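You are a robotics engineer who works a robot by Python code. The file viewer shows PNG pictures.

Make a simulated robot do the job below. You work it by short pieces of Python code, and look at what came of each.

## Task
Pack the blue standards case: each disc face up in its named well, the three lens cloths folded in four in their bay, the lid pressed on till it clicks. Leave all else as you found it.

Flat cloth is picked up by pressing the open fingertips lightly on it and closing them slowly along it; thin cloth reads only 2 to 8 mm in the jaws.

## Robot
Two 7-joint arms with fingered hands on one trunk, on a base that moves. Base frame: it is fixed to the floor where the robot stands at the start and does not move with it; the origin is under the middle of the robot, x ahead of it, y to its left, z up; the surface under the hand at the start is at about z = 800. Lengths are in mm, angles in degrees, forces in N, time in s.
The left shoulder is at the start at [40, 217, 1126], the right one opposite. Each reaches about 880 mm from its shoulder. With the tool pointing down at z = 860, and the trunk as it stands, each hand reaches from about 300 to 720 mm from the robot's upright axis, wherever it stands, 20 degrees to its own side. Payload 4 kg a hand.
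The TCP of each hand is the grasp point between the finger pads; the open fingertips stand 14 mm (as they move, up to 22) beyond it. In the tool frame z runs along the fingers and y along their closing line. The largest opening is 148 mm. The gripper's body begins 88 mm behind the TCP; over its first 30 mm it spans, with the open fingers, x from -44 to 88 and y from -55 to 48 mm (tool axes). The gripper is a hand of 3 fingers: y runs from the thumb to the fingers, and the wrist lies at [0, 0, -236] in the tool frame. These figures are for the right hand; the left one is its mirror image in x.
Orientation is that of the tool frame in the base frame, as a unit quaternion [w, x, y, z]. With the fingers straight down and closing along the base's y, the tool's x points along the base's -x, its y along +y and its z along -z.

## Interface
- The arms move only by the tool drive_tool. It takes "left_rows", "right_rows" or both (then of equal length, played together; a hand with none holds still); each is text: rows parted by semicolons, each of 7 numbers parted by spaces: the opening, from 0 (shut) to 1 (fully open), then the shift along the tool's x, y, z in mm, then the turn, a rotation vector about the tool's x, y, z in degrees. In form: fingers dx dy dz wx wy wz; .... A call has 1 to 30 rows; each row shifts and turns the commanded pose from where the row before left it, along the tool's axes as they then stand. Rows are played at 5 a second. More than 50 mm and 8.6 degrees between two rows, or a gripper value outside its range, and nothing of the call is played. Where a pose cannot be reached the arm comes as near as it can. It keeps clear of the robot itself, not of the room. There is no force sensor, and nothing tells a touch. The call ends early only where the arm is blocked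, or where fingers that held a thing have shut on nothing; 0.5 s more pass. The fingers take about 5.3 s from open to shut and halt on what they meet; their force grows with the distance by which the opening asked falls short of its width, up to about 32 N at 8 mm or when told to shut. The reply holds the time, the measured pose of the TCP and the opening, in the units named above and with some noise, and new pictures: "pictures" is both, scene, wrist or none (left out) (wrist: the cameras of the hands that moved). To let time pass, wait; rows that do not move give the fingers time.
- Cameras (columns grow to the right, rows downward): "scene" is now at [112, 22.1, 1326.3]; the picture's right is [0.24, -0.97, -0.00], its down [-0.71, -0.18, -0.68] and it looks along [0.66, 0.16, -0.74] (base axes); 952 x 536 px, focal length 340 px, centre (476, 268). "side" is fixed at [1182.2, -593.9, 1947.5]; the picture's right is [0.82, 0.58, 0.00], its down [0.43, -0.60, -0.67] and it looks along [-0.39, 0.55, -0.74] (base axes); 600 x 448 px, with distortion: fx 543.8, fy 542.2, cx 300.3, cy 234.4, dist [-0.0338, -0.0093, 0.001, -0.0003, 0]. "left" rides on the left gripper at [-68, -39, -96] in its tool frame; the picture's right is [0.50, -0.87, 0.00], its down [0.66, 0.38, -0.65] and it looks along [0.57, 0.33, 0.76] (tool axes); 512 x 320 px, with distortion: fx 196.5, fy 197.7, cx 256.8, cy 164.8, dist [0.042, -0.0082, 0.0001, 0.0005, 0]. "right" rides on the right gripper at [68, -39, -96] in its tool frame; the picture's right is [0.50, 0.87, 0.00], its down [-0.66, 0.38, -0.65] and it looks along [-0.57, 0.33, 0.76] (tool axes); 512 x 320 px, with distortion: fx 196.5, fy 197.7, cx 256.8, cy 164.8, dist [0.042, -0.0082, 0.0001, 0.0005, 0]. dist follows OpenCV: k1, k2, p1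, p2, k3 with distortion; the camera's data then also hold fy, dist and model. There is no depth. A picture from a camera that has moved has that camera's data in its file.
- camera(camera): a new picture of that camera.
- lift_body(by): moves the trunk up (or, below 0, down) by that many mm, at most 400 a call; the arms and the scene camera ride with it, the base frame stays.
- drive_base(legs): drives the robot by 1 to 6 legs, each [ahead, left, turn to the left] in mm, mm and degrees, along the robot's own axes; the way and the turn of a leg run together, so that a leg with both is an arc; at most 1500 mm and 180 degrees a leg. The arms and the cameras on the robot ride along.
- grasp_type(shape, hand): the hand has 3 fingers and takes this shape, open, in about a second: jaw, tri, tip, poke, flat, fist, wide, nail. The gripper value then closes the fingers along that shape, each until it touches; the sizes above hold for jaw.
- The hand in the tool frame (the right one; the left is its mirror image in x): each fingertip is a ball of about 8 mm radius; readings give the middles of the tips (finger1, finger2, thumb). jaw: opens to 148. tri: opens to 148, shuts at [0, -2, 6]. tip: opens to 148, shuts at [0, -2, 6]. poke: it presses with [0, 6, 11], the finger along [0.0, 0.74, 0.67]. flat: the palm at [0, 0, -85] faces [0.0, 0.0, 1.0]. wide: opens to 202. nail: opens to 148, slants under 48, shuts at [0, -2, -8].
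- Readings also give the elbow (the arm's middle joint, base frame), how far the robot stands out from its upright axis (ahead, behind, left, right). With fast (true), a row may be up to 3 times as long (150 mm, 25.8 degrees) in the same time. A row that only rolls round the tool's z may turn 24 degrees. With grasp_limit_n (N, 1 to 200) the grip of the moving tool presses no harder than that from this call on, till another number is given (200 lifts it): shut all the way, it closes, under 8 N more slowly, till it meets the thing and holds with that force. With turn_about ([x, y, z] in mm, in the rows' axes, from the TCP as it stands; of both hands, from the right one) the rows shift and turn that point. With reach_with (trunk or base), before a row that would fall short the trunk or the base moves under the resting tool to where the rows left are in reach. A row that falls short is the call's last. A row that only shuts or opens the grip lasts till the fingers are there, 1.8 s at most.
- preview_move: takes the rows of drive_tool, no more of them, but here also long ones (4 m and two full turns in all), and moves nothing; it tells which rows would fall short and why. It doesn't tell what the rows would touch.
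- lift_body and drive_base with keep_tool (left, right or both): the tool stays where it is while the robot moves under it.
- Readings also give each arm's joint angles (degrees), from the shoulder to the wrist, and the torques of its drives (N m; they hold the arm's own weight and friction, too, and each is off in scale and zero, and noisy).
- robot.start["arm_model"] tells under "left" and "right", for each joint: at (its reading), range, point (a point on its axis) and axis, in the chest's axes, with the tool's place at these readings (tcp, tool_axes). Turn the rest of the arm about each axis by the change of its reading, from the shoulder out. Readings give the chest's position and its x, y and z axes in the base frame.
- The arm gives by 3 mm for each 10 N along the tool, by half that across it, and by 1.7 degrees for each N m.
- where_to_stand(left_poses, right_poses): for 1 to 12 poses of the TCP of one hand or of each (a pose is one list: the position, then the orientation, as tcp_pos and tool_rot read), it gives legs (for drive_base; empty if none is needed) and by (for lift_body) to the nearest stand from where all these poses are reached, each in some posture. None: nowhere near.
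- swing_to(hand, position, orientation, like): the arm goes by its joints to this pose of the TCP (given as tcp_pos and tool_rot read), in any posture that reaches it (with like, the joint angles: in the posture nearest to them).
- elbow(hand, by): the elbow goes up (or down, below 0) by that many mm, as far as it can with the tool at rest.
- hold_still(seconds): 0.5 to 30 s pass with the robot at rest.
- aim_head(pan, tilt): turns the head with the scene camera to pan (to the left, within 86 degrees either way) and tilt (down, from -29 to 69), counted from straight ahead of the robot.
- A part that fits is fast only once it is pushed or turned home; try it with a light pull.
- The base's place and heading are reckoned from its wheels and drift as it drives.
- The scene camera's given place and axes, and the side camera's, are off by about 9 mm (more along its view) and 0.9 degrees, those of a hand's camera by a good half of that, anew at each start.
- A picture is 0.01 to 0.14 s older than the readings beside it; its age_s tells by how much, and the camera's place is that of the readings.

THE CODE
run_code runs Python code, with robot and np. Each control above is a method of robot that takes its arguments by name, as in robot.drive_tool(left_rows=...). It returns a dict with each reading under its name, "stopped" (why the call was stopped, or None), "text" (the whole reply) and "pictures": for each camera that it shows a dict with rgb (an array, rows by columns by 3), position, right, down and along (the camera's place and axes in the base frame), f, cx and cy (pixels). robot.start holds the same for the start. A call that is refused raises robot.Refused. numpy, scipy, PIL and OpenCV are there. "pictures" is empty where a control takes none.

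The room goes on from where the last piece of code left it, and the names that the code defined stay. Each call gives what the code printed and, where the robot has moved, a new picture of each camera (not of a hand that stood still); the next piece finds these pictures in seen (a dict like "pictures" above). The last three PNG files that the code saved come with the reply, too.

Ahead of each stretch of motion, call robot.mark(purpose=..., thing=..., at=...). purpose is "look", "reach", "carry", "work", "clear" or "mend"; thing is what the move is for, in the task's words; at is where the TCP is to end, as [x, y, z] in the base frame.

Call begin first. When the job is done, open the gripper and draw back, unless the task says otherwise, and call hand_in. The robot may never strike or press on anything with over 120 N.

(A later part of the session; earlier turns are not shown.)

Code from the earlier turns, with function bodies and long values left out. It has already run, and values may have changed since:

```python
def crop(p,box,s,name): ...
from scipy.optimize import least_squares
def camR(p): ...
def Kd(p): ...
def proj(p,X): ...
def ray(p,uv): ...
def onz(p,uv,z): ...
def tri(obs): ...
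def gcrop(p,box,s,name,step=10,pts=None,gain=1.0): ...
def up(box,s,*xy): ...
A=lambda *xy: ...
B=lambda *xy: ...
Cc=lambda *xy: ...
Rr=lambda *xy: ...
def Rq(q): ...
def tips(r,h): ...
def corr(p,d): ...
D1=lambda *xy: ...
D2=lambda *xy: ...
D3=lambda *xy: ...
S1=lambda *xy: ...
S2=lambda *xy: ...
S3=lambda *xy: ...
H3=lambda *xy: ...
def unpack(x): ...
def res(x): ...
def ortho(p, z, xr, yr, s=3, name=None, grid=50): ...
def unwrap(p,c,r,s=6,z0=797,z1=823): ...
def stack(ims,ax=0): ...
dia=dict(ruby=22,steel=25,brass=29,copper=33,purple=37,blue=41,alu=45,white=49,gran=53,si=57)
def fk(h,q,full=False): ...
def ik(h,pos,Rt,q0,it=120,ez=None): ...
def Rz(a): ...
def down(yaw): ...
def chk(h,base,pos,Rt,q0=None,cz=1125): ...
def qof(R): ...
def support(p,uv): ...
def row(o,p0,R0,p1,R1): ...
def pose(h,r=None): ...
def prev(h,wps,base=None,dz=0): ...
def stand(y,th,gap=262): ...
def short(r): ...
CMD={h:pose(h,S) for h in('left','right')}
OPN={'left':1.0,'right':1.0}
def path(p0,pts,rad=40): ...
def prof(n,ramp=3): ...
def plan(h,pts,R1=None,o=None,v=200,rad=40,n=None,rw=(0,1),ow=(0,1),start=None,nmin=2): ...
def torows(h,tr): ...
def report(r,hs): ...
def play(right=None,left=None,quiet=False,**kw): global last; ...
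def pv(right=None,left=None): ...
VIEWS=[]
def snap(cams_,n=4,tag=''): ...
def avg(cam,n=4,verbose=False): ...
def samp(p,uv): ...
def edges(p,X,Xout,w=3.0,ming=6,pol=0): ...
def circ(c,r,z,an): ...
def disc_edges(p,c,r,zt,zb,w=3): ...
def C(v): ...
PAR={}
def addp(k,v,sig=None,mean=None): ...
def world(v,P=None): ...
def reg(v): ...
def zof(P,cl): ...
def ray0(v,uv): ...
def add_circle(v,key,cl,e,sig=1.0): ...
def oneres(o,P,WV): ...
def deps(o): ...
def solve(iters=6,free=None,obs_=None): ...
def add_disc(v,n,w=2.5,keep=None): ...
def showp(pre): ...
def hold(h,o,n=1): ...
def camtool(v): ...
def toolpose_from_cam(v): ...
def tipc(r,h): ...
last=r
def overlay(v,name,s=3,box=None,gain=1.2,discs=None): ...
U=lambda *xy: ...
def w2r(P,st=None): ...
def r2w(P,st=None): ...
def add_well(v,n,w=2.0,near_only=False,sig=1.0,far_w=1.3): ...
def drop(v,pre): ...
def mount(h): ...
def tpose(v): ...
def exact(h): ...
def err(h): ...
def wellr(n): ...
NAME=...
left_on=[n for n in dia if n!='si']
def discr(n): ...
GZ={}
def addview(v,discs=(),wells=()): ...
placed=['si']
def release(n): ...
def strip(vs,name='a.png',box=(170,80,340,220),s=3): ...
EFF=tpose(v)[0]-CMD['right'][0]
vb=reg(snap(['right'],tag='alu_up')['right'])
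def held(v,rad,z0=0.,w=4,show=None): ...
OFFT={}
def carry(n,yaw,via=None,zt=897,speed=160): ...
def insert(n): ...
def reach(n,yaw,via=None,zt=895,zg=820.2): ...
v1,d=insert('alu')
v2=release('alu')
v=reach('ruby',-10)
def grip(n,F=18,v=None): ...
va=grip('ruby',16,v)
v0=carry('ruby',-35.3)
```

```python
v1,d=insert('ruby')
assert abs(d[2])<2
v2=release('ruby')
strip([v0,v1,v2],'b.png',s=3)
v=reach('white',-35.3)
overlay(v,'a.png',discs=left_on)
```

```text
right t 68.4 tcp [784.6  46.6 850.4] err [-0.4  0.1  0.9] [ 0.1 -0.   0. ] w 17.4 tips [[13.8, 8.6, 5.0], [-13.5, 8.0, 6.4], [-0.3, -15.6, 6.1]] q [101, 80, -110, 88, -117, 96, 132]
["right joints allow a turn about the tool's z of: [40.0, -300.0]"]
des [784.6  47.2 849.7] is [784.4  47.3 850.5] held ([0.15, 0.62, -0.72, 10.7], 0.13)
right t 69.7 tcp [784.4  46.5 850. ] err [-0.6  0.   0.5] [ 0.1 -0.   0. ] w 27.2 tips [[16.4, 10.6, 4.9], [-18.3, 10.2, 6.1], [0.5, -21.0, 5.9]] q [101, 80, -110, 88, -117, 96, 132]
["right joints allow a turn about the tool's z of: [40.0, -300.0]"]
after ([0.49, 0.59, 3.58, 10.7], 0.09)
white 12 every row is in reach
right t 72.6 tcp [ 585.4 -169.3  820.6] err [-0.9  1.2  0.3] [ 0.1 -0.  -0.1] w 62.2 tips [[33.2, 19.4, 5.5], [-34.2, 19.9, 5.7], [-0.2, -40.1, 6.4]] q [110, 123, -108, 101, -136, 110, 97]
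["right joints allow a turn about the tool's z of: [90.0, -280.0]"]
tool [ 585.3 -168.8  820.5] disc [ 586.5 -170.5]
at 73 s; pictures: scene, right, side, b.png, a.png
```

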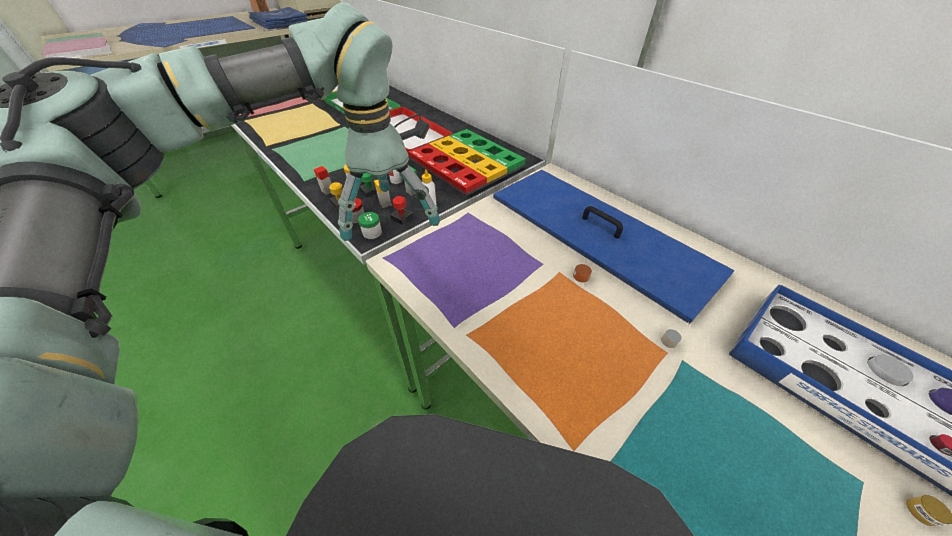

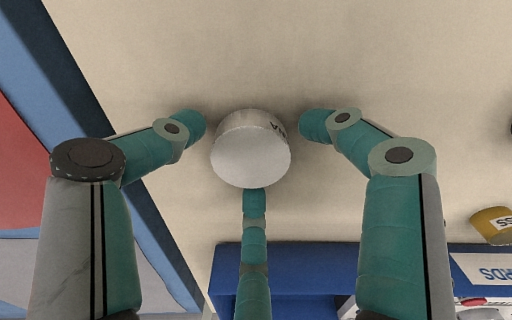

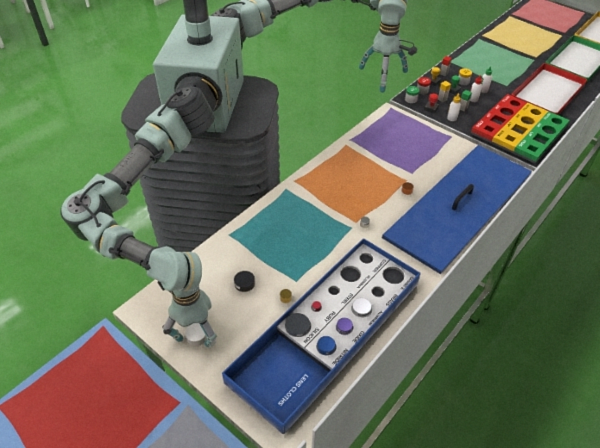

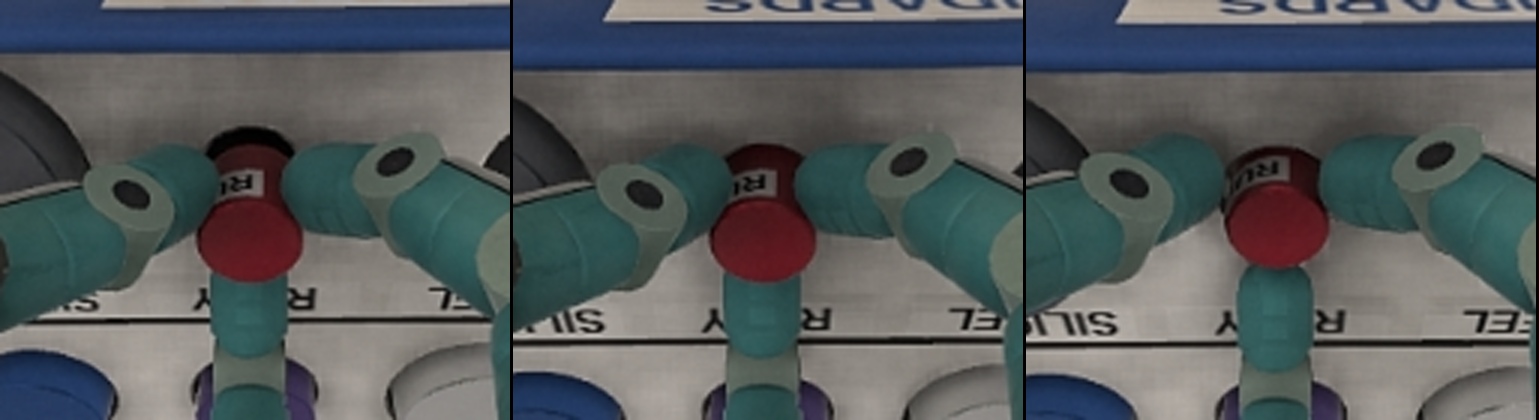

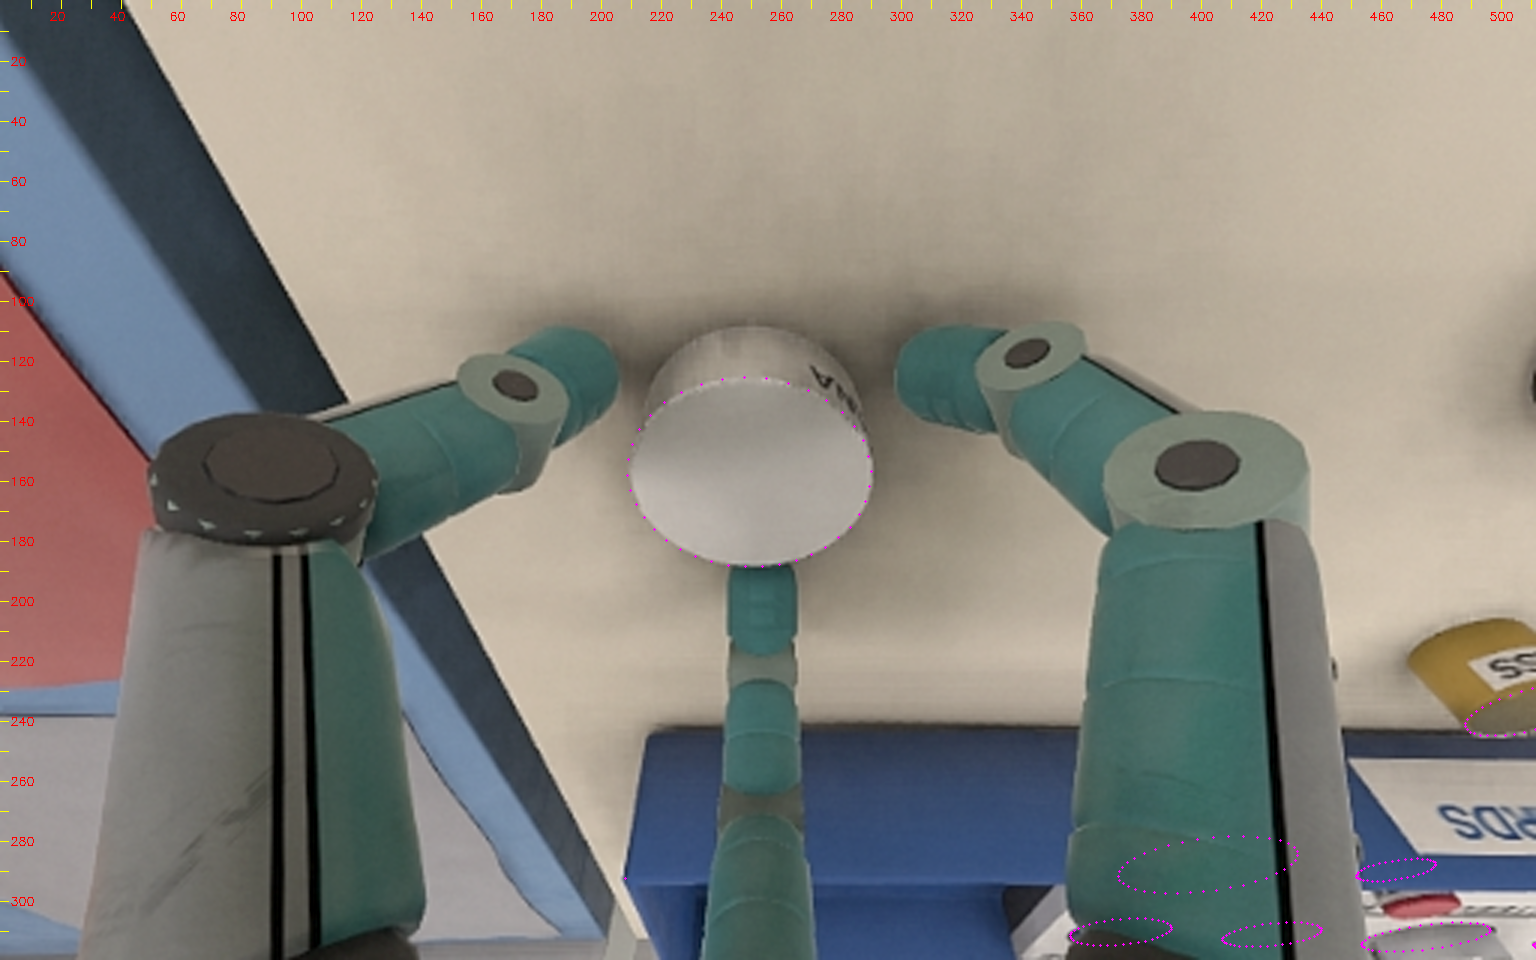

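```python
EFF=np.array([-0.5,0.5,0.4])
va=grip('white',18,v)
v0=carry('white',-33)
strip([va,v0],'b.png',s=4)
overlay(v0,'a.png',discs=left_on[:1])
```

```text
offset [-0.2 -1.6]
right t 74.1 tcp [ 584.5 -171.9  820.3] err [-1.  0.  0.] [ 0.1 -0.   0. ] w 43.4 tips [[26.0, 15.4, 5.5], [-26.7, 15.2, 6.2], [0.5, -28.0, 5.7]] q [111, 123, -108, 100, -137, 111, 96]
["right joints allow a turn about the tool's z of: [90.0, -280.0]"]
held ([-0.04, 1.68, -1.14, 24.7], 0.11) (array([-0.3,  1.7]), np.float64(29.671108842736775))
white 19 every row is in reach
right t 78.5 tcp [797.  183.4 857.8] err [-0.2  0.4 -0.2] [-0. -0.  0.] w 43.4 tips [[26.0, 15.6, 6.3], [-27.4, 16.3, 6.2], [0.5, -28.0, 5.7]] q [98, 65, -108, 90, -116, 95, 146]
["right joints allow a turn about the tool's z of: [30.0, -320.0]"]
median |r| 0.12 n 3628
held ([-0.11, 1.85, -1.14, 24.7], 0.17) (array([-0.9,  2.1]), np.float64(30.097027365807435)) tool [796.8 183.8 857.7] well [797.6 184.7] view [-0.14, 0.09, -0.01, -0.01, -0.02, 0.02]
at 78 s; pictures: scene, right, side, b.png, a.png
```

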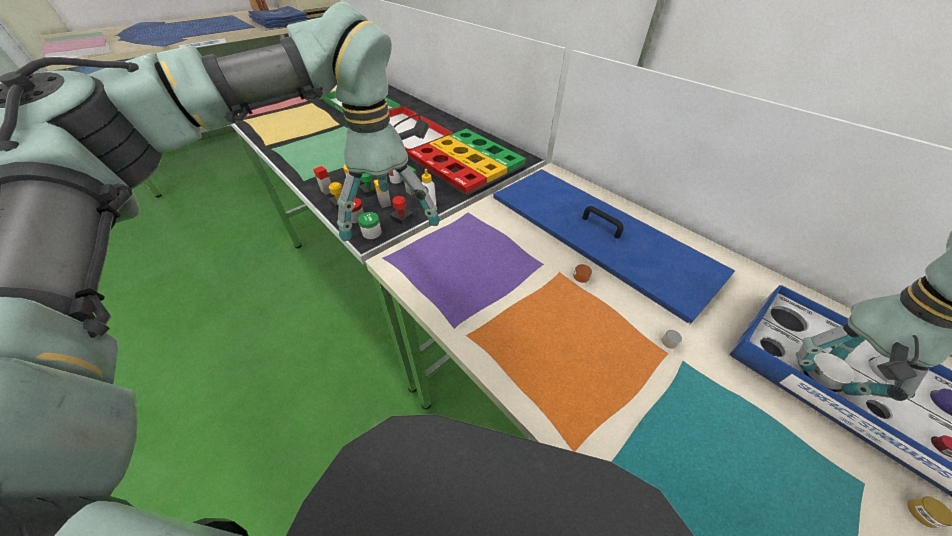

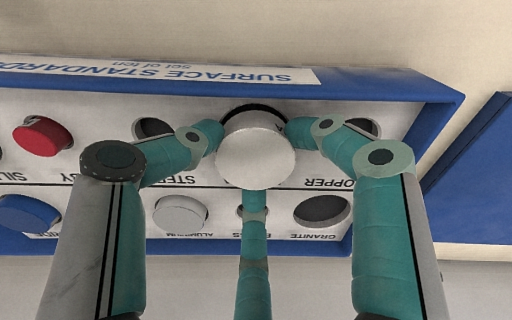

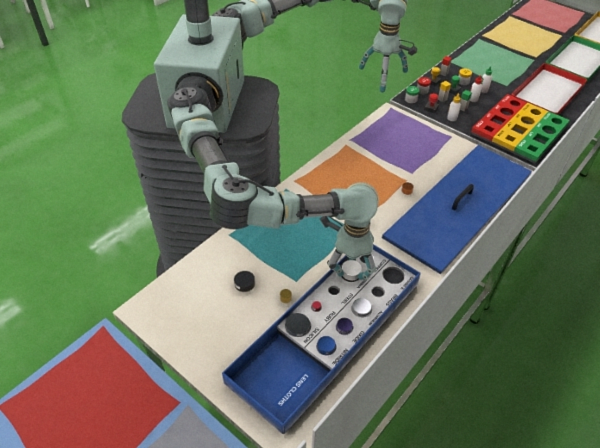

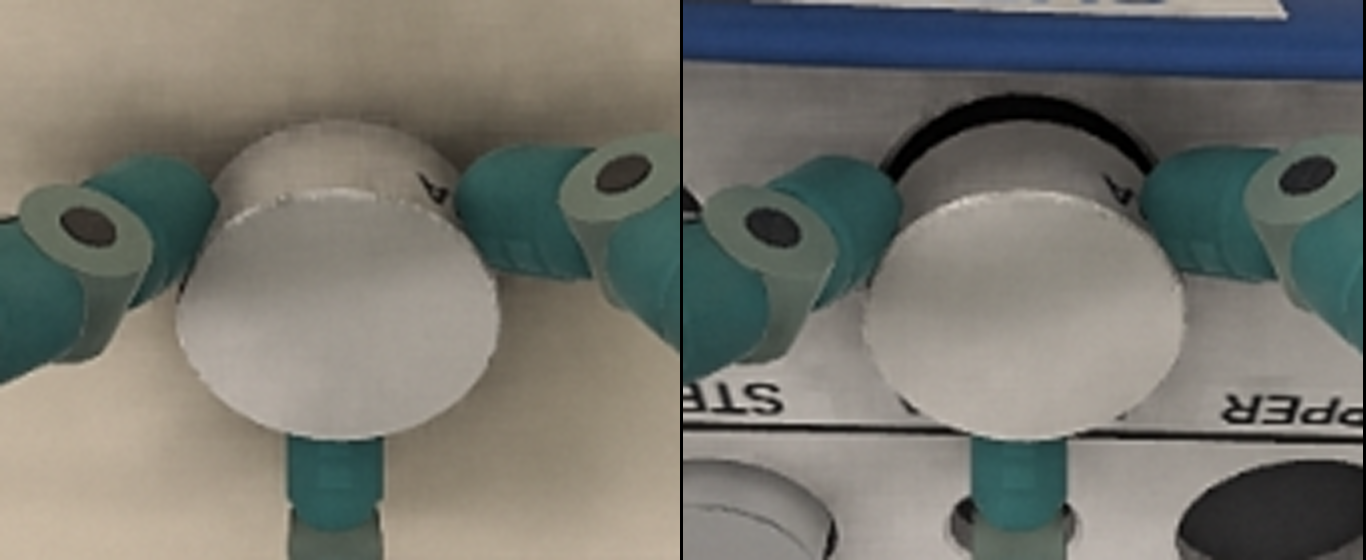

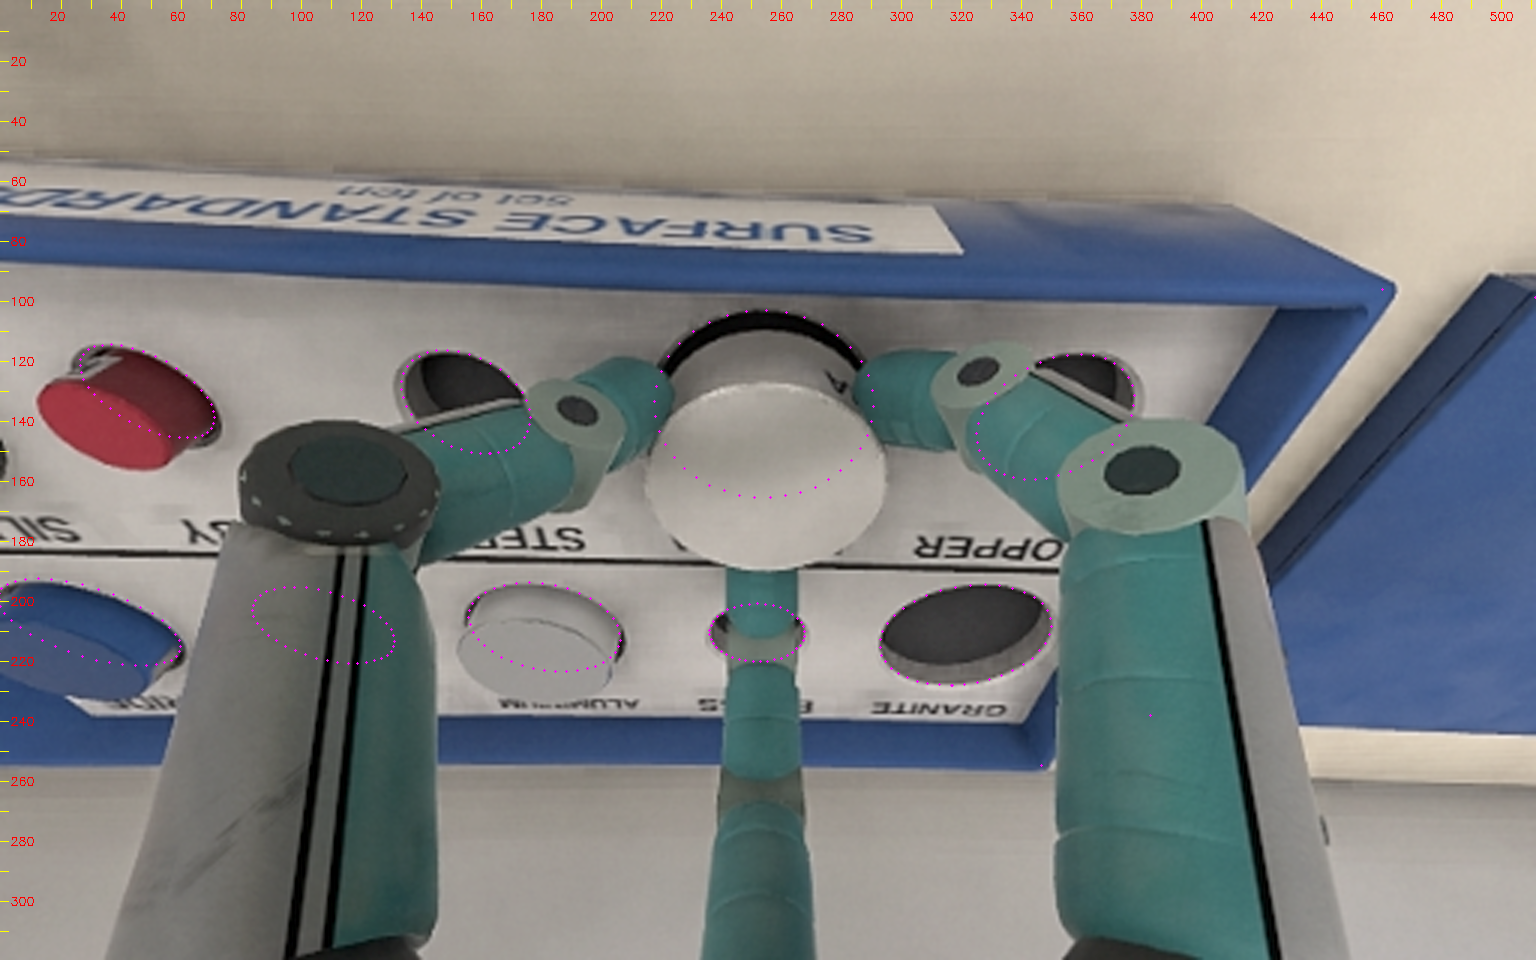

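```python
vw=v0
v1,d=insert('white')
assert abs(d[2])<2
v2=release('white')
strip([v0,v1,v2],'b.png',s=3)
v=reach('gran',0.7)
overlay(v,'a.png',discs=left_on)
q=world(vw)
TA=np.radians(-5.3); 
Wc=np.array([PAR['w_'+k][:2] for k in ['copper','white','steel','ruby','si','gran','brass','alu','purple','blue']])
dv=(Wc[0]-Wc[4]+Wc[5]-Wc[9])/2; TA=np.degrees(np.arctan2(-dv[0],dv[1])); print('case angle',TA,np.linalg.norm(dv)/4,np.linalg.norm(Wc[5:]-Wc[:5],axis=1))
def cf(P,o=None): return (np.atleast_2d(P)[:,:2]-(PAR['w_gran'][:2] if o is None else o))@Rz(TA)[:2,:2]
print('insert corner',cf(onz(q,[H3((1022,724)),H3((1056,672)),H3((1280,306)),H3((1205,415)),H3((700,716))],834.8)))
print('rim',cf(onz(q,[H3((1397,290)),H3((1366,309)),H3((1048,769)),H3((1310,432)),H3((600,297-8)),H3((600,767))],850)))
```

```text
right t 79.3 tcp [796.8 183.  850.4] err [-0.2  0.3  0.5] [-0.  -0.   0.1] w 43.4 tips [[26.0, 15.6, 6.3], [-27.4, 16.3, 6.2], [0.5, -28.0, 5.7]] q [97, 65, -108, 90, -116, 94, 147]
["right joints allow a turn about the tool's z of: [30.0, -320.0]"]
des [796.6 183.5 849.7] is [796.5 183.5 850.3] held ([-0.14, 1.91, -1.14, 24.7], 0.12)
right t 81.4 tcp [796.8 183.1 850.5] err [-0.2  0.4  0.6] [ 0.1 -0.1  0.1] w 53.2 tips [[31.2, 18.4, 6.1], [-30.9, 17.5, 5.9], [0.1, -33.5, 6.4]] q [97, 65, -107, 90, -116, 94, 147]
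["right joints allow a turn about the tool's z of: [30.0, -320.0]"]
after ([0.62, 1.98, 3.84, 24.7], 0.17)
gran 12 every row is in reach
right t 84.3 tcp [579.1  19.9 819.5] err [-0.7  0.4 -0.3] [-0.2 -0.2 -0. ] w 67.5 tips [[36.1, 20.8, 6.1], [-35.6, 21.1, 5.7], [0.1, -41.9, 6.0]] q [111, 111, -119, 130, -136, 106, 105]
["right joints allow a turn about the tool's z of: [90.0, -290.0]"]
tool [579.2  20.1 819.4] disc [579.3  20. ]
case angle -5.316008374888597 68.93487943545502 [86.2 85.8 85.8 85.6 85.6]
insert corner [[  49.7   34.3]
 [  14.3   35.1]
 [-116.1   33.5]
 [ -90.5   32.2]
 [  48.8  -89.6]]
rim [[-125.5   37.6]
 [-122.1   34.8]
 [  53.2   39.8]
 [ -96.6   41.6]
 [-121.8  -98.3]
 [  57.9 -125.3]]
at 84 s; pictures: scene, right, side, b.png, a.png
```

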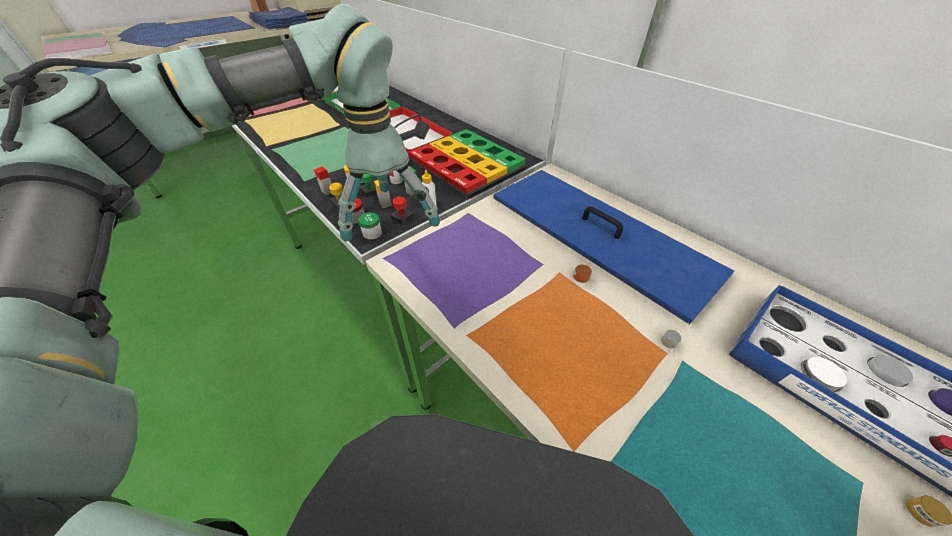

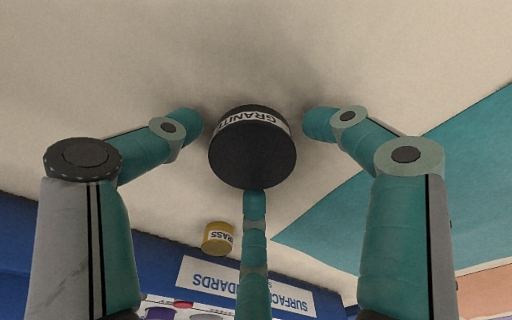

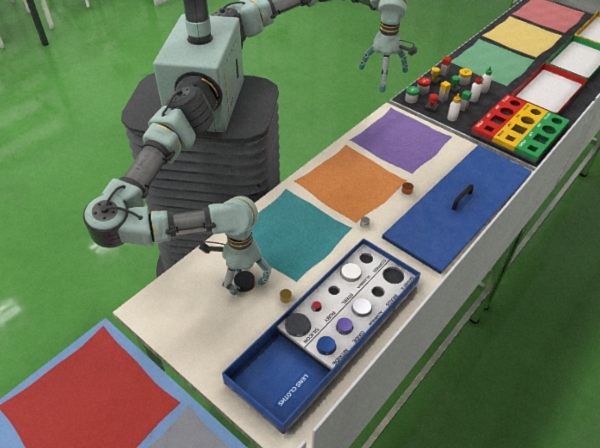

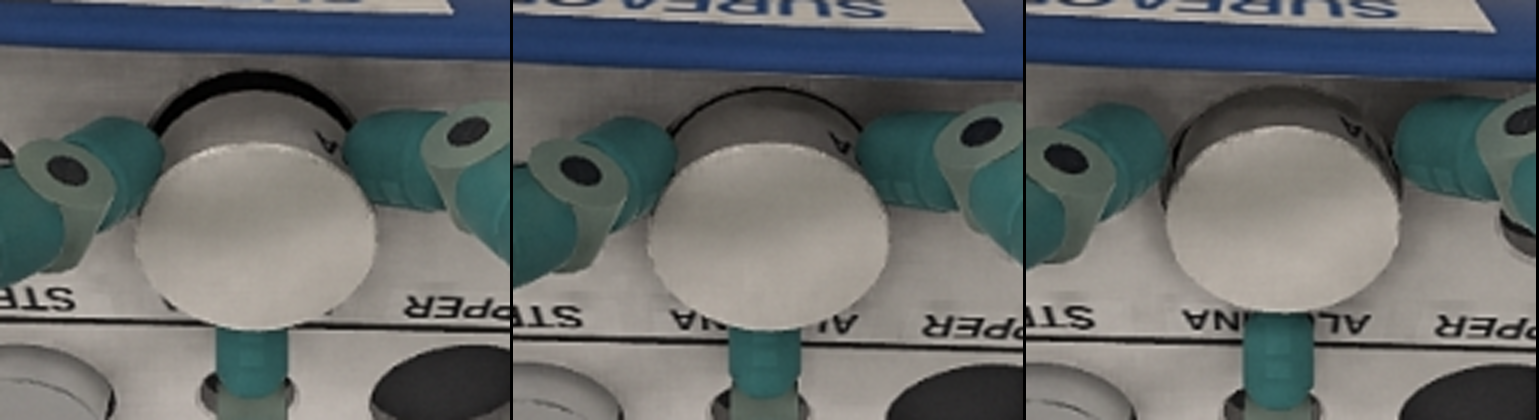

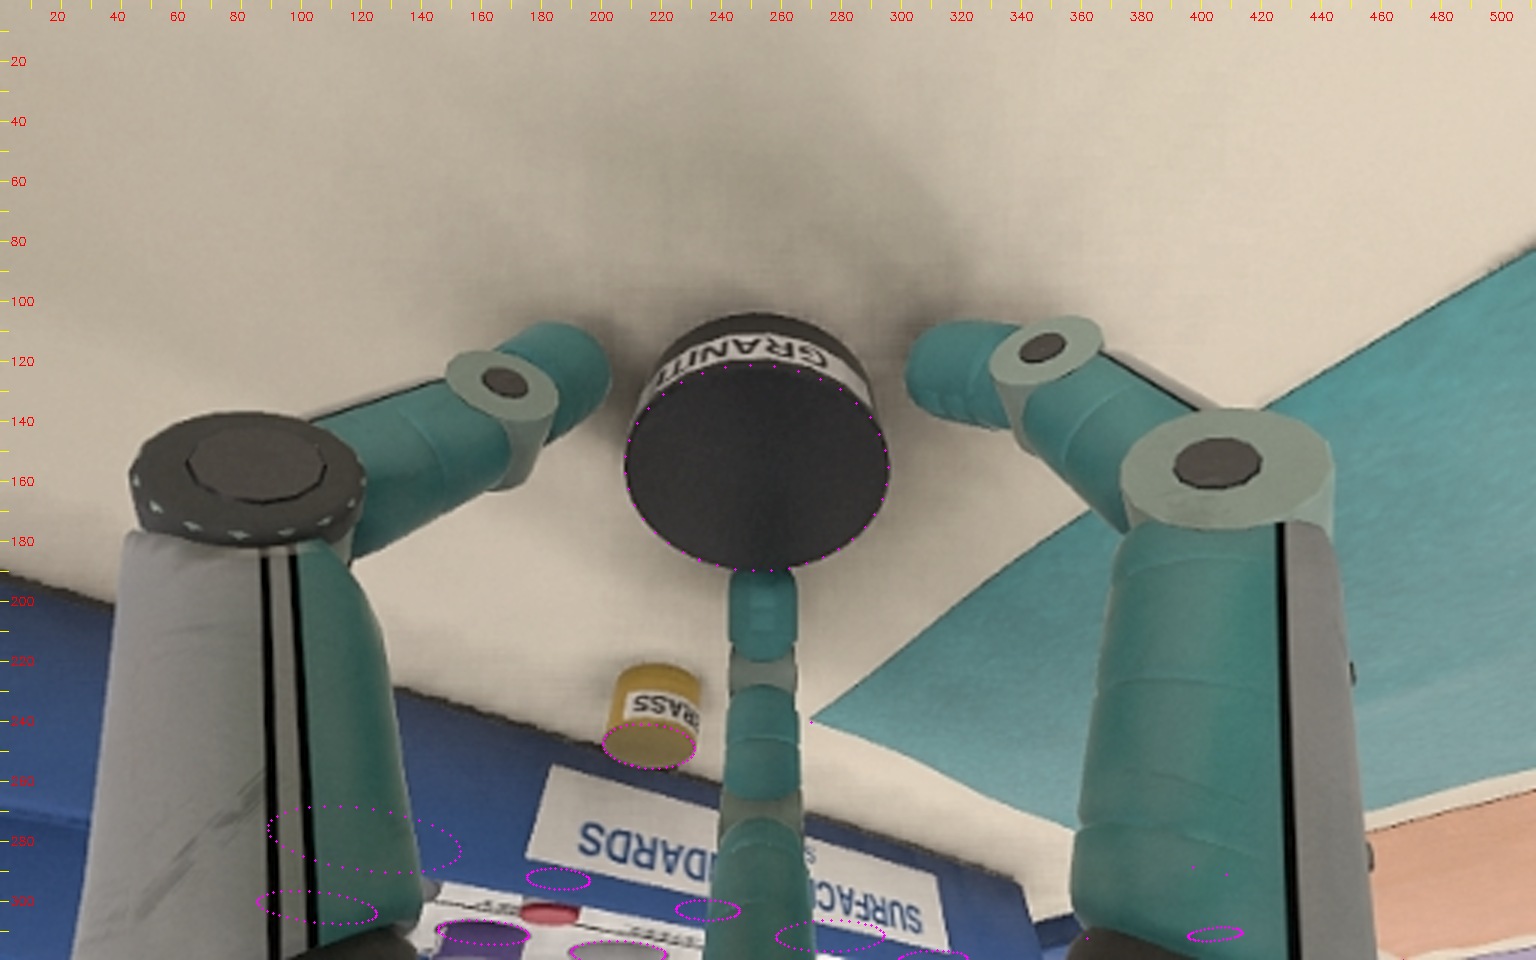

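```python
addview(v,discs=['gran'])
va=grip('gran',18,v)
v0=carry('gran',-5.3)
strip([va,v0],'b.png',s=4)
overlay(v0,'a.png',discs=left_on[:1])
```

```text
offset [ 1.5 -1.1]
right t 86.6 tcp [578.2  19.  819.6] err [-0.2  0.5 -0.2] [-0.1 -0.2 -0. ] w 48.2 tips [[26.5, 16.3, 5.3], [-27.4, 16.3, 5.6], [0.2, -31.2, 6.3]] q [111, 112, -119, 130, -136, 106, 105]
["right joints allow a turn about the tool's z of: [90.0, -290.0]"]
held ([-1.2, 1.61, -1.97, 26.7], 0.09) (array([-0.4,  0.2]), np.float64(31.397571053786347))
gran 18 every row is in reach
right t 91.2 tcp [889.3 243.9 857.3] err [0.7 0.1 0.2] [-0.2  0.4  0.1] w 48.2 tips [[26.5, 16.3, 5.3], [-27.4, 16.3, 5.6], [0.2, -31.2, 6.3]] q [94, 46, -107, 57, -109, 96, 104]
["right joints allow a turn about the tool's z of: [70.0, -270.0]"]
median |r| 0.12 n 3733
held ([-1.34, 1.6, -1.97, 26.7], 0.1) (array([-0.4,  0.2]), np.float64(31.397571053786347)) tool [889.3 244.1 857.3] well [889.5 245.6] view [-0.11, 0.03, -0.05, 0.0, -0.0, -0.01]
at 91 s; pictures: scene, right, side, b.png, a.png
```

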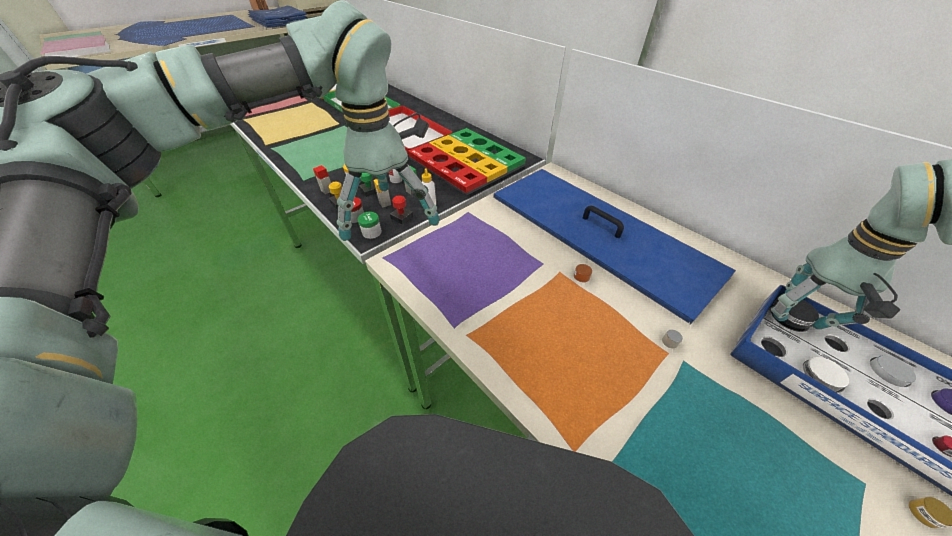

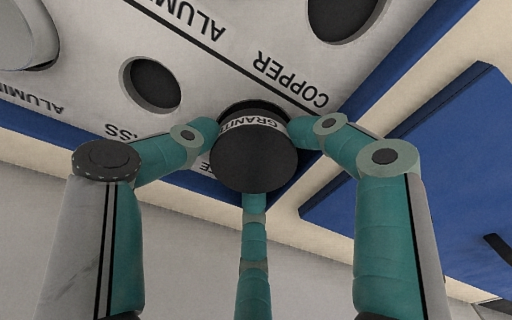

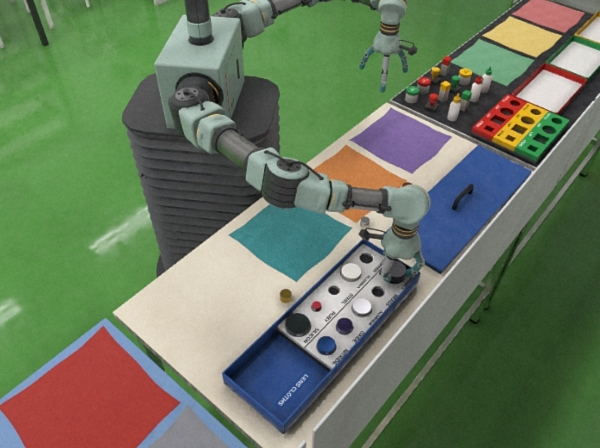

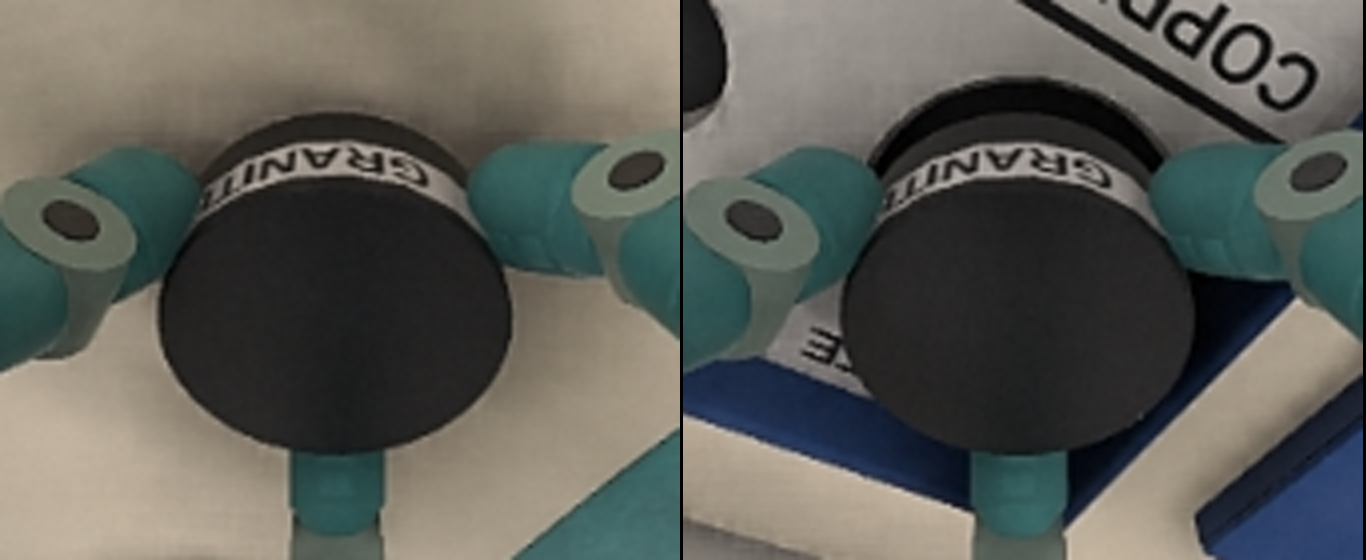

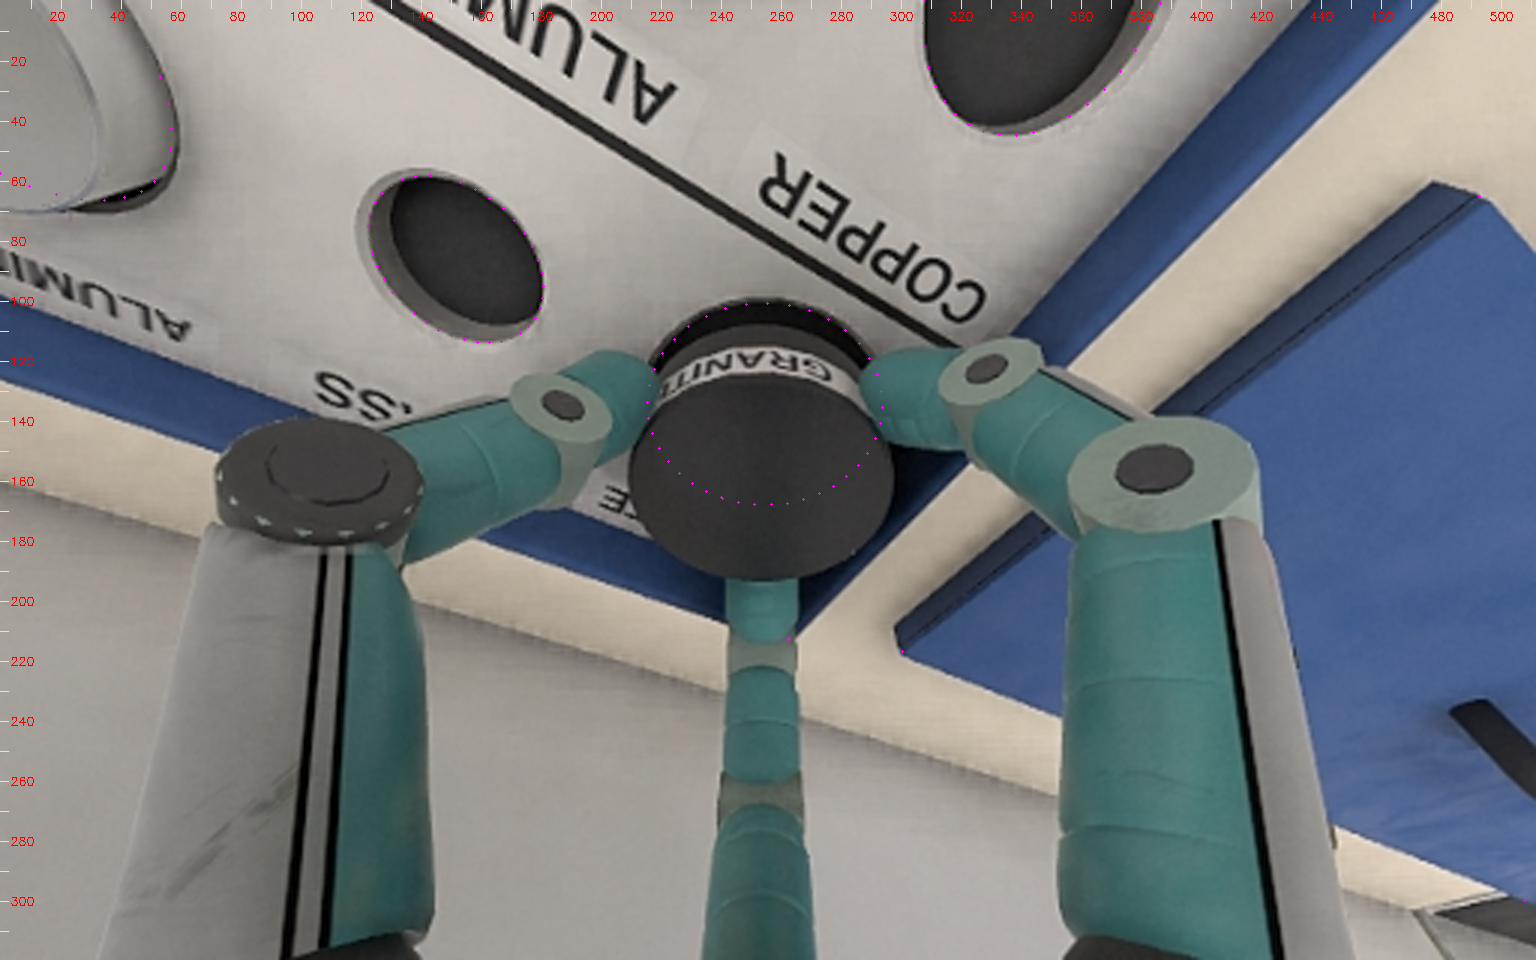

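```python
OFFT['gran']=np.array([-.9,.7])
v1,d=insert('gran')
assert abs(d[2])<2
v2=release('gran')
strip([v0,v1,v2],'b.png',s=3)
print('brass to case wall',cf(PAR['d_brass'])[0]+[128,0])
```

```text
right t 92.4 tcp [888.8 244.4 850.2] err [ 0.9 -0.3  0.7] [-0.2  0.2  0.1] w 48.2 tips [[26.5, 16.3, 5.3], [-27.4, 16.3, 5.6], [0.2, -31.2, 6.3]] q [94, 46, -107, 57, -109, 95, 104]
["right joints allow a turn about the tool's z of: [70.0, -270.0]"]
des [888.6 245.  849.7] is [888.8 244.6 850.2] held ([-1.41, 1.56, -1.97, 26.7], 0.1)
right t 93.5 tcp [888.2 244.5 850.1] err [ 0.3 -0.2  0.6] [-0.1  0.2  0.1] w 58.0 tips [[32.1, 18.9, 6.8], [-33.4, 18.3, 5.3], [0.8, -36.1, 5.8]] q [94, 46, -107, 57, -109, 95, 104]
["right joints allow a turn about the tool's z of: [70.0, -270.0]"]
after ([-0.6, 0.43, 3.6, 26.7], 0.21)
brass to case wall [ -48.4 -218.2]
at 93 s; pictures: scene, right, side, b.png
```

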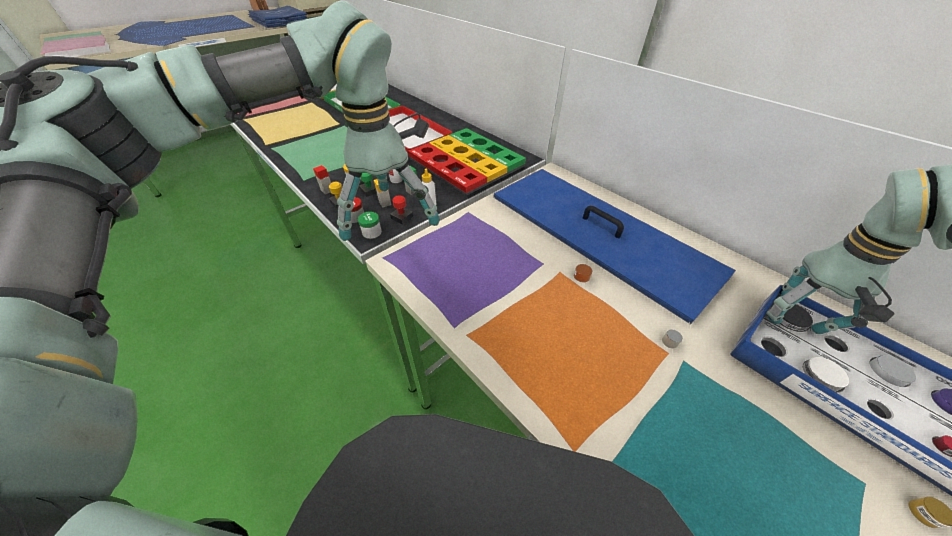

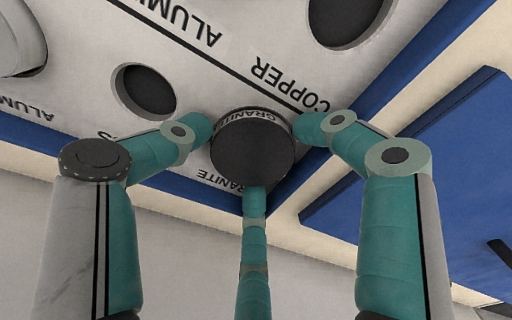

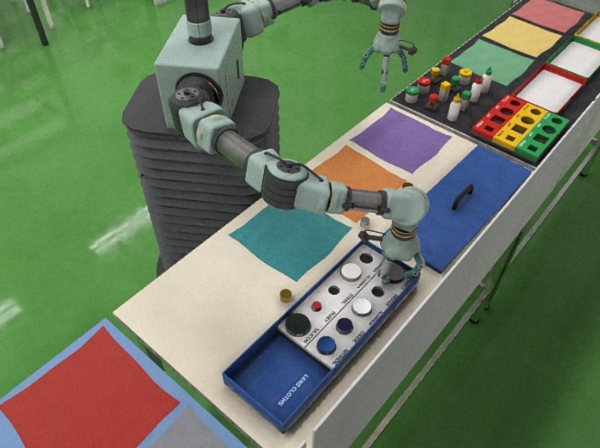

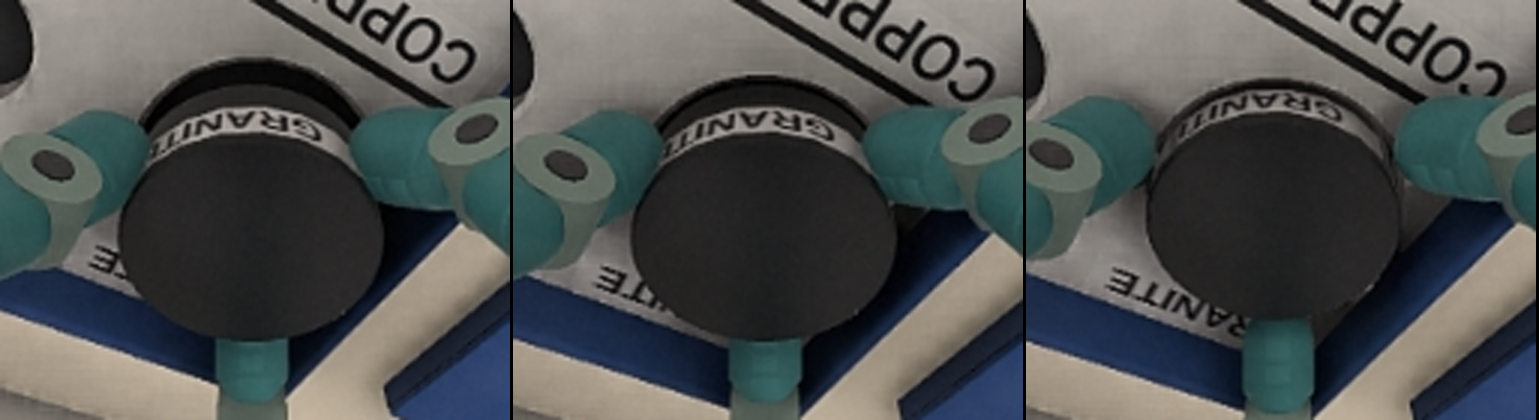

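```python
v=reach('brass',24.7,zt=897)
addview(v,discs=['brass'])
va=grip('brass',18,v)
v0=carry('brass',24.7)
strip([v,va,v0],'b.png',s=3)
overlay(v0,'a.png',discs=left_on[:1])
```

```text
brass 12 every row is in reach
right t 96.8 tcp [693.7  43.7 819.5] err [-0.5 -0.5 -0.3] [-0.2 -0.  -0.2] w 43.4 tips [[25.2, 14.5, 6.4], [-25.8, 14.7, 6.7], [-0.2, -30.4, 5.9]] q [103, 92, -116, 110, -123, 93, 84]
["right joints allow a turn about the tool's z of: [80.0, -250.0]"]
tool [694.   43.6 819.5] disc [693.7  44.7]
offset [0.3 0.4]
right t 98.2 tcp [694.7  44.4 819.4] err [ 0.5  0.2 -0.4] [-0.2 -0.  -0.2] w 24.1 tips [[18.6, 11.3, 5.8], [-17.5, 9.6, 5.8], [0.2, -19.2, 5.9]] q [103, 92, -116, 109, -123, 93, 84]
["right joints allow a turn about the tool's z of: [80.0, -250.0]"]
held ([1.81, 1.21, -1.95, 14.7], 0.16) (array([1. , 1.1]), np.float64(20.339389603671016))
brass 13 every row is in reach
right t 101.4 tcp [886.7 177.  857.3] err [1.2 0.7 0.1] [-0.2 -0.  -0.2] w 24.4 tips [[18.9, 12.2, 6.8], [-16.1, 9.1, 5.2], [-0.2, -17.6, 5.3]] q [96, 53, -110, 60, -108, 95, 70]
["right joints allow a turn about the tool's z of: [100.0, -240.0]"]
median |r| 0.12 n 3813
held ([2.02, 1.85, -1.95, 14.7], 0.22) (array([2.2, 1.9]), np.float64(19.642788935346424)) tool [886.9 176.9 857.3] well [883.1 176.9] view [0.12, 0.06, -0.1, -0.01, 0.02, 0.01]
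at 101 s; pictures: scene, right, side, b.png, a.png
```

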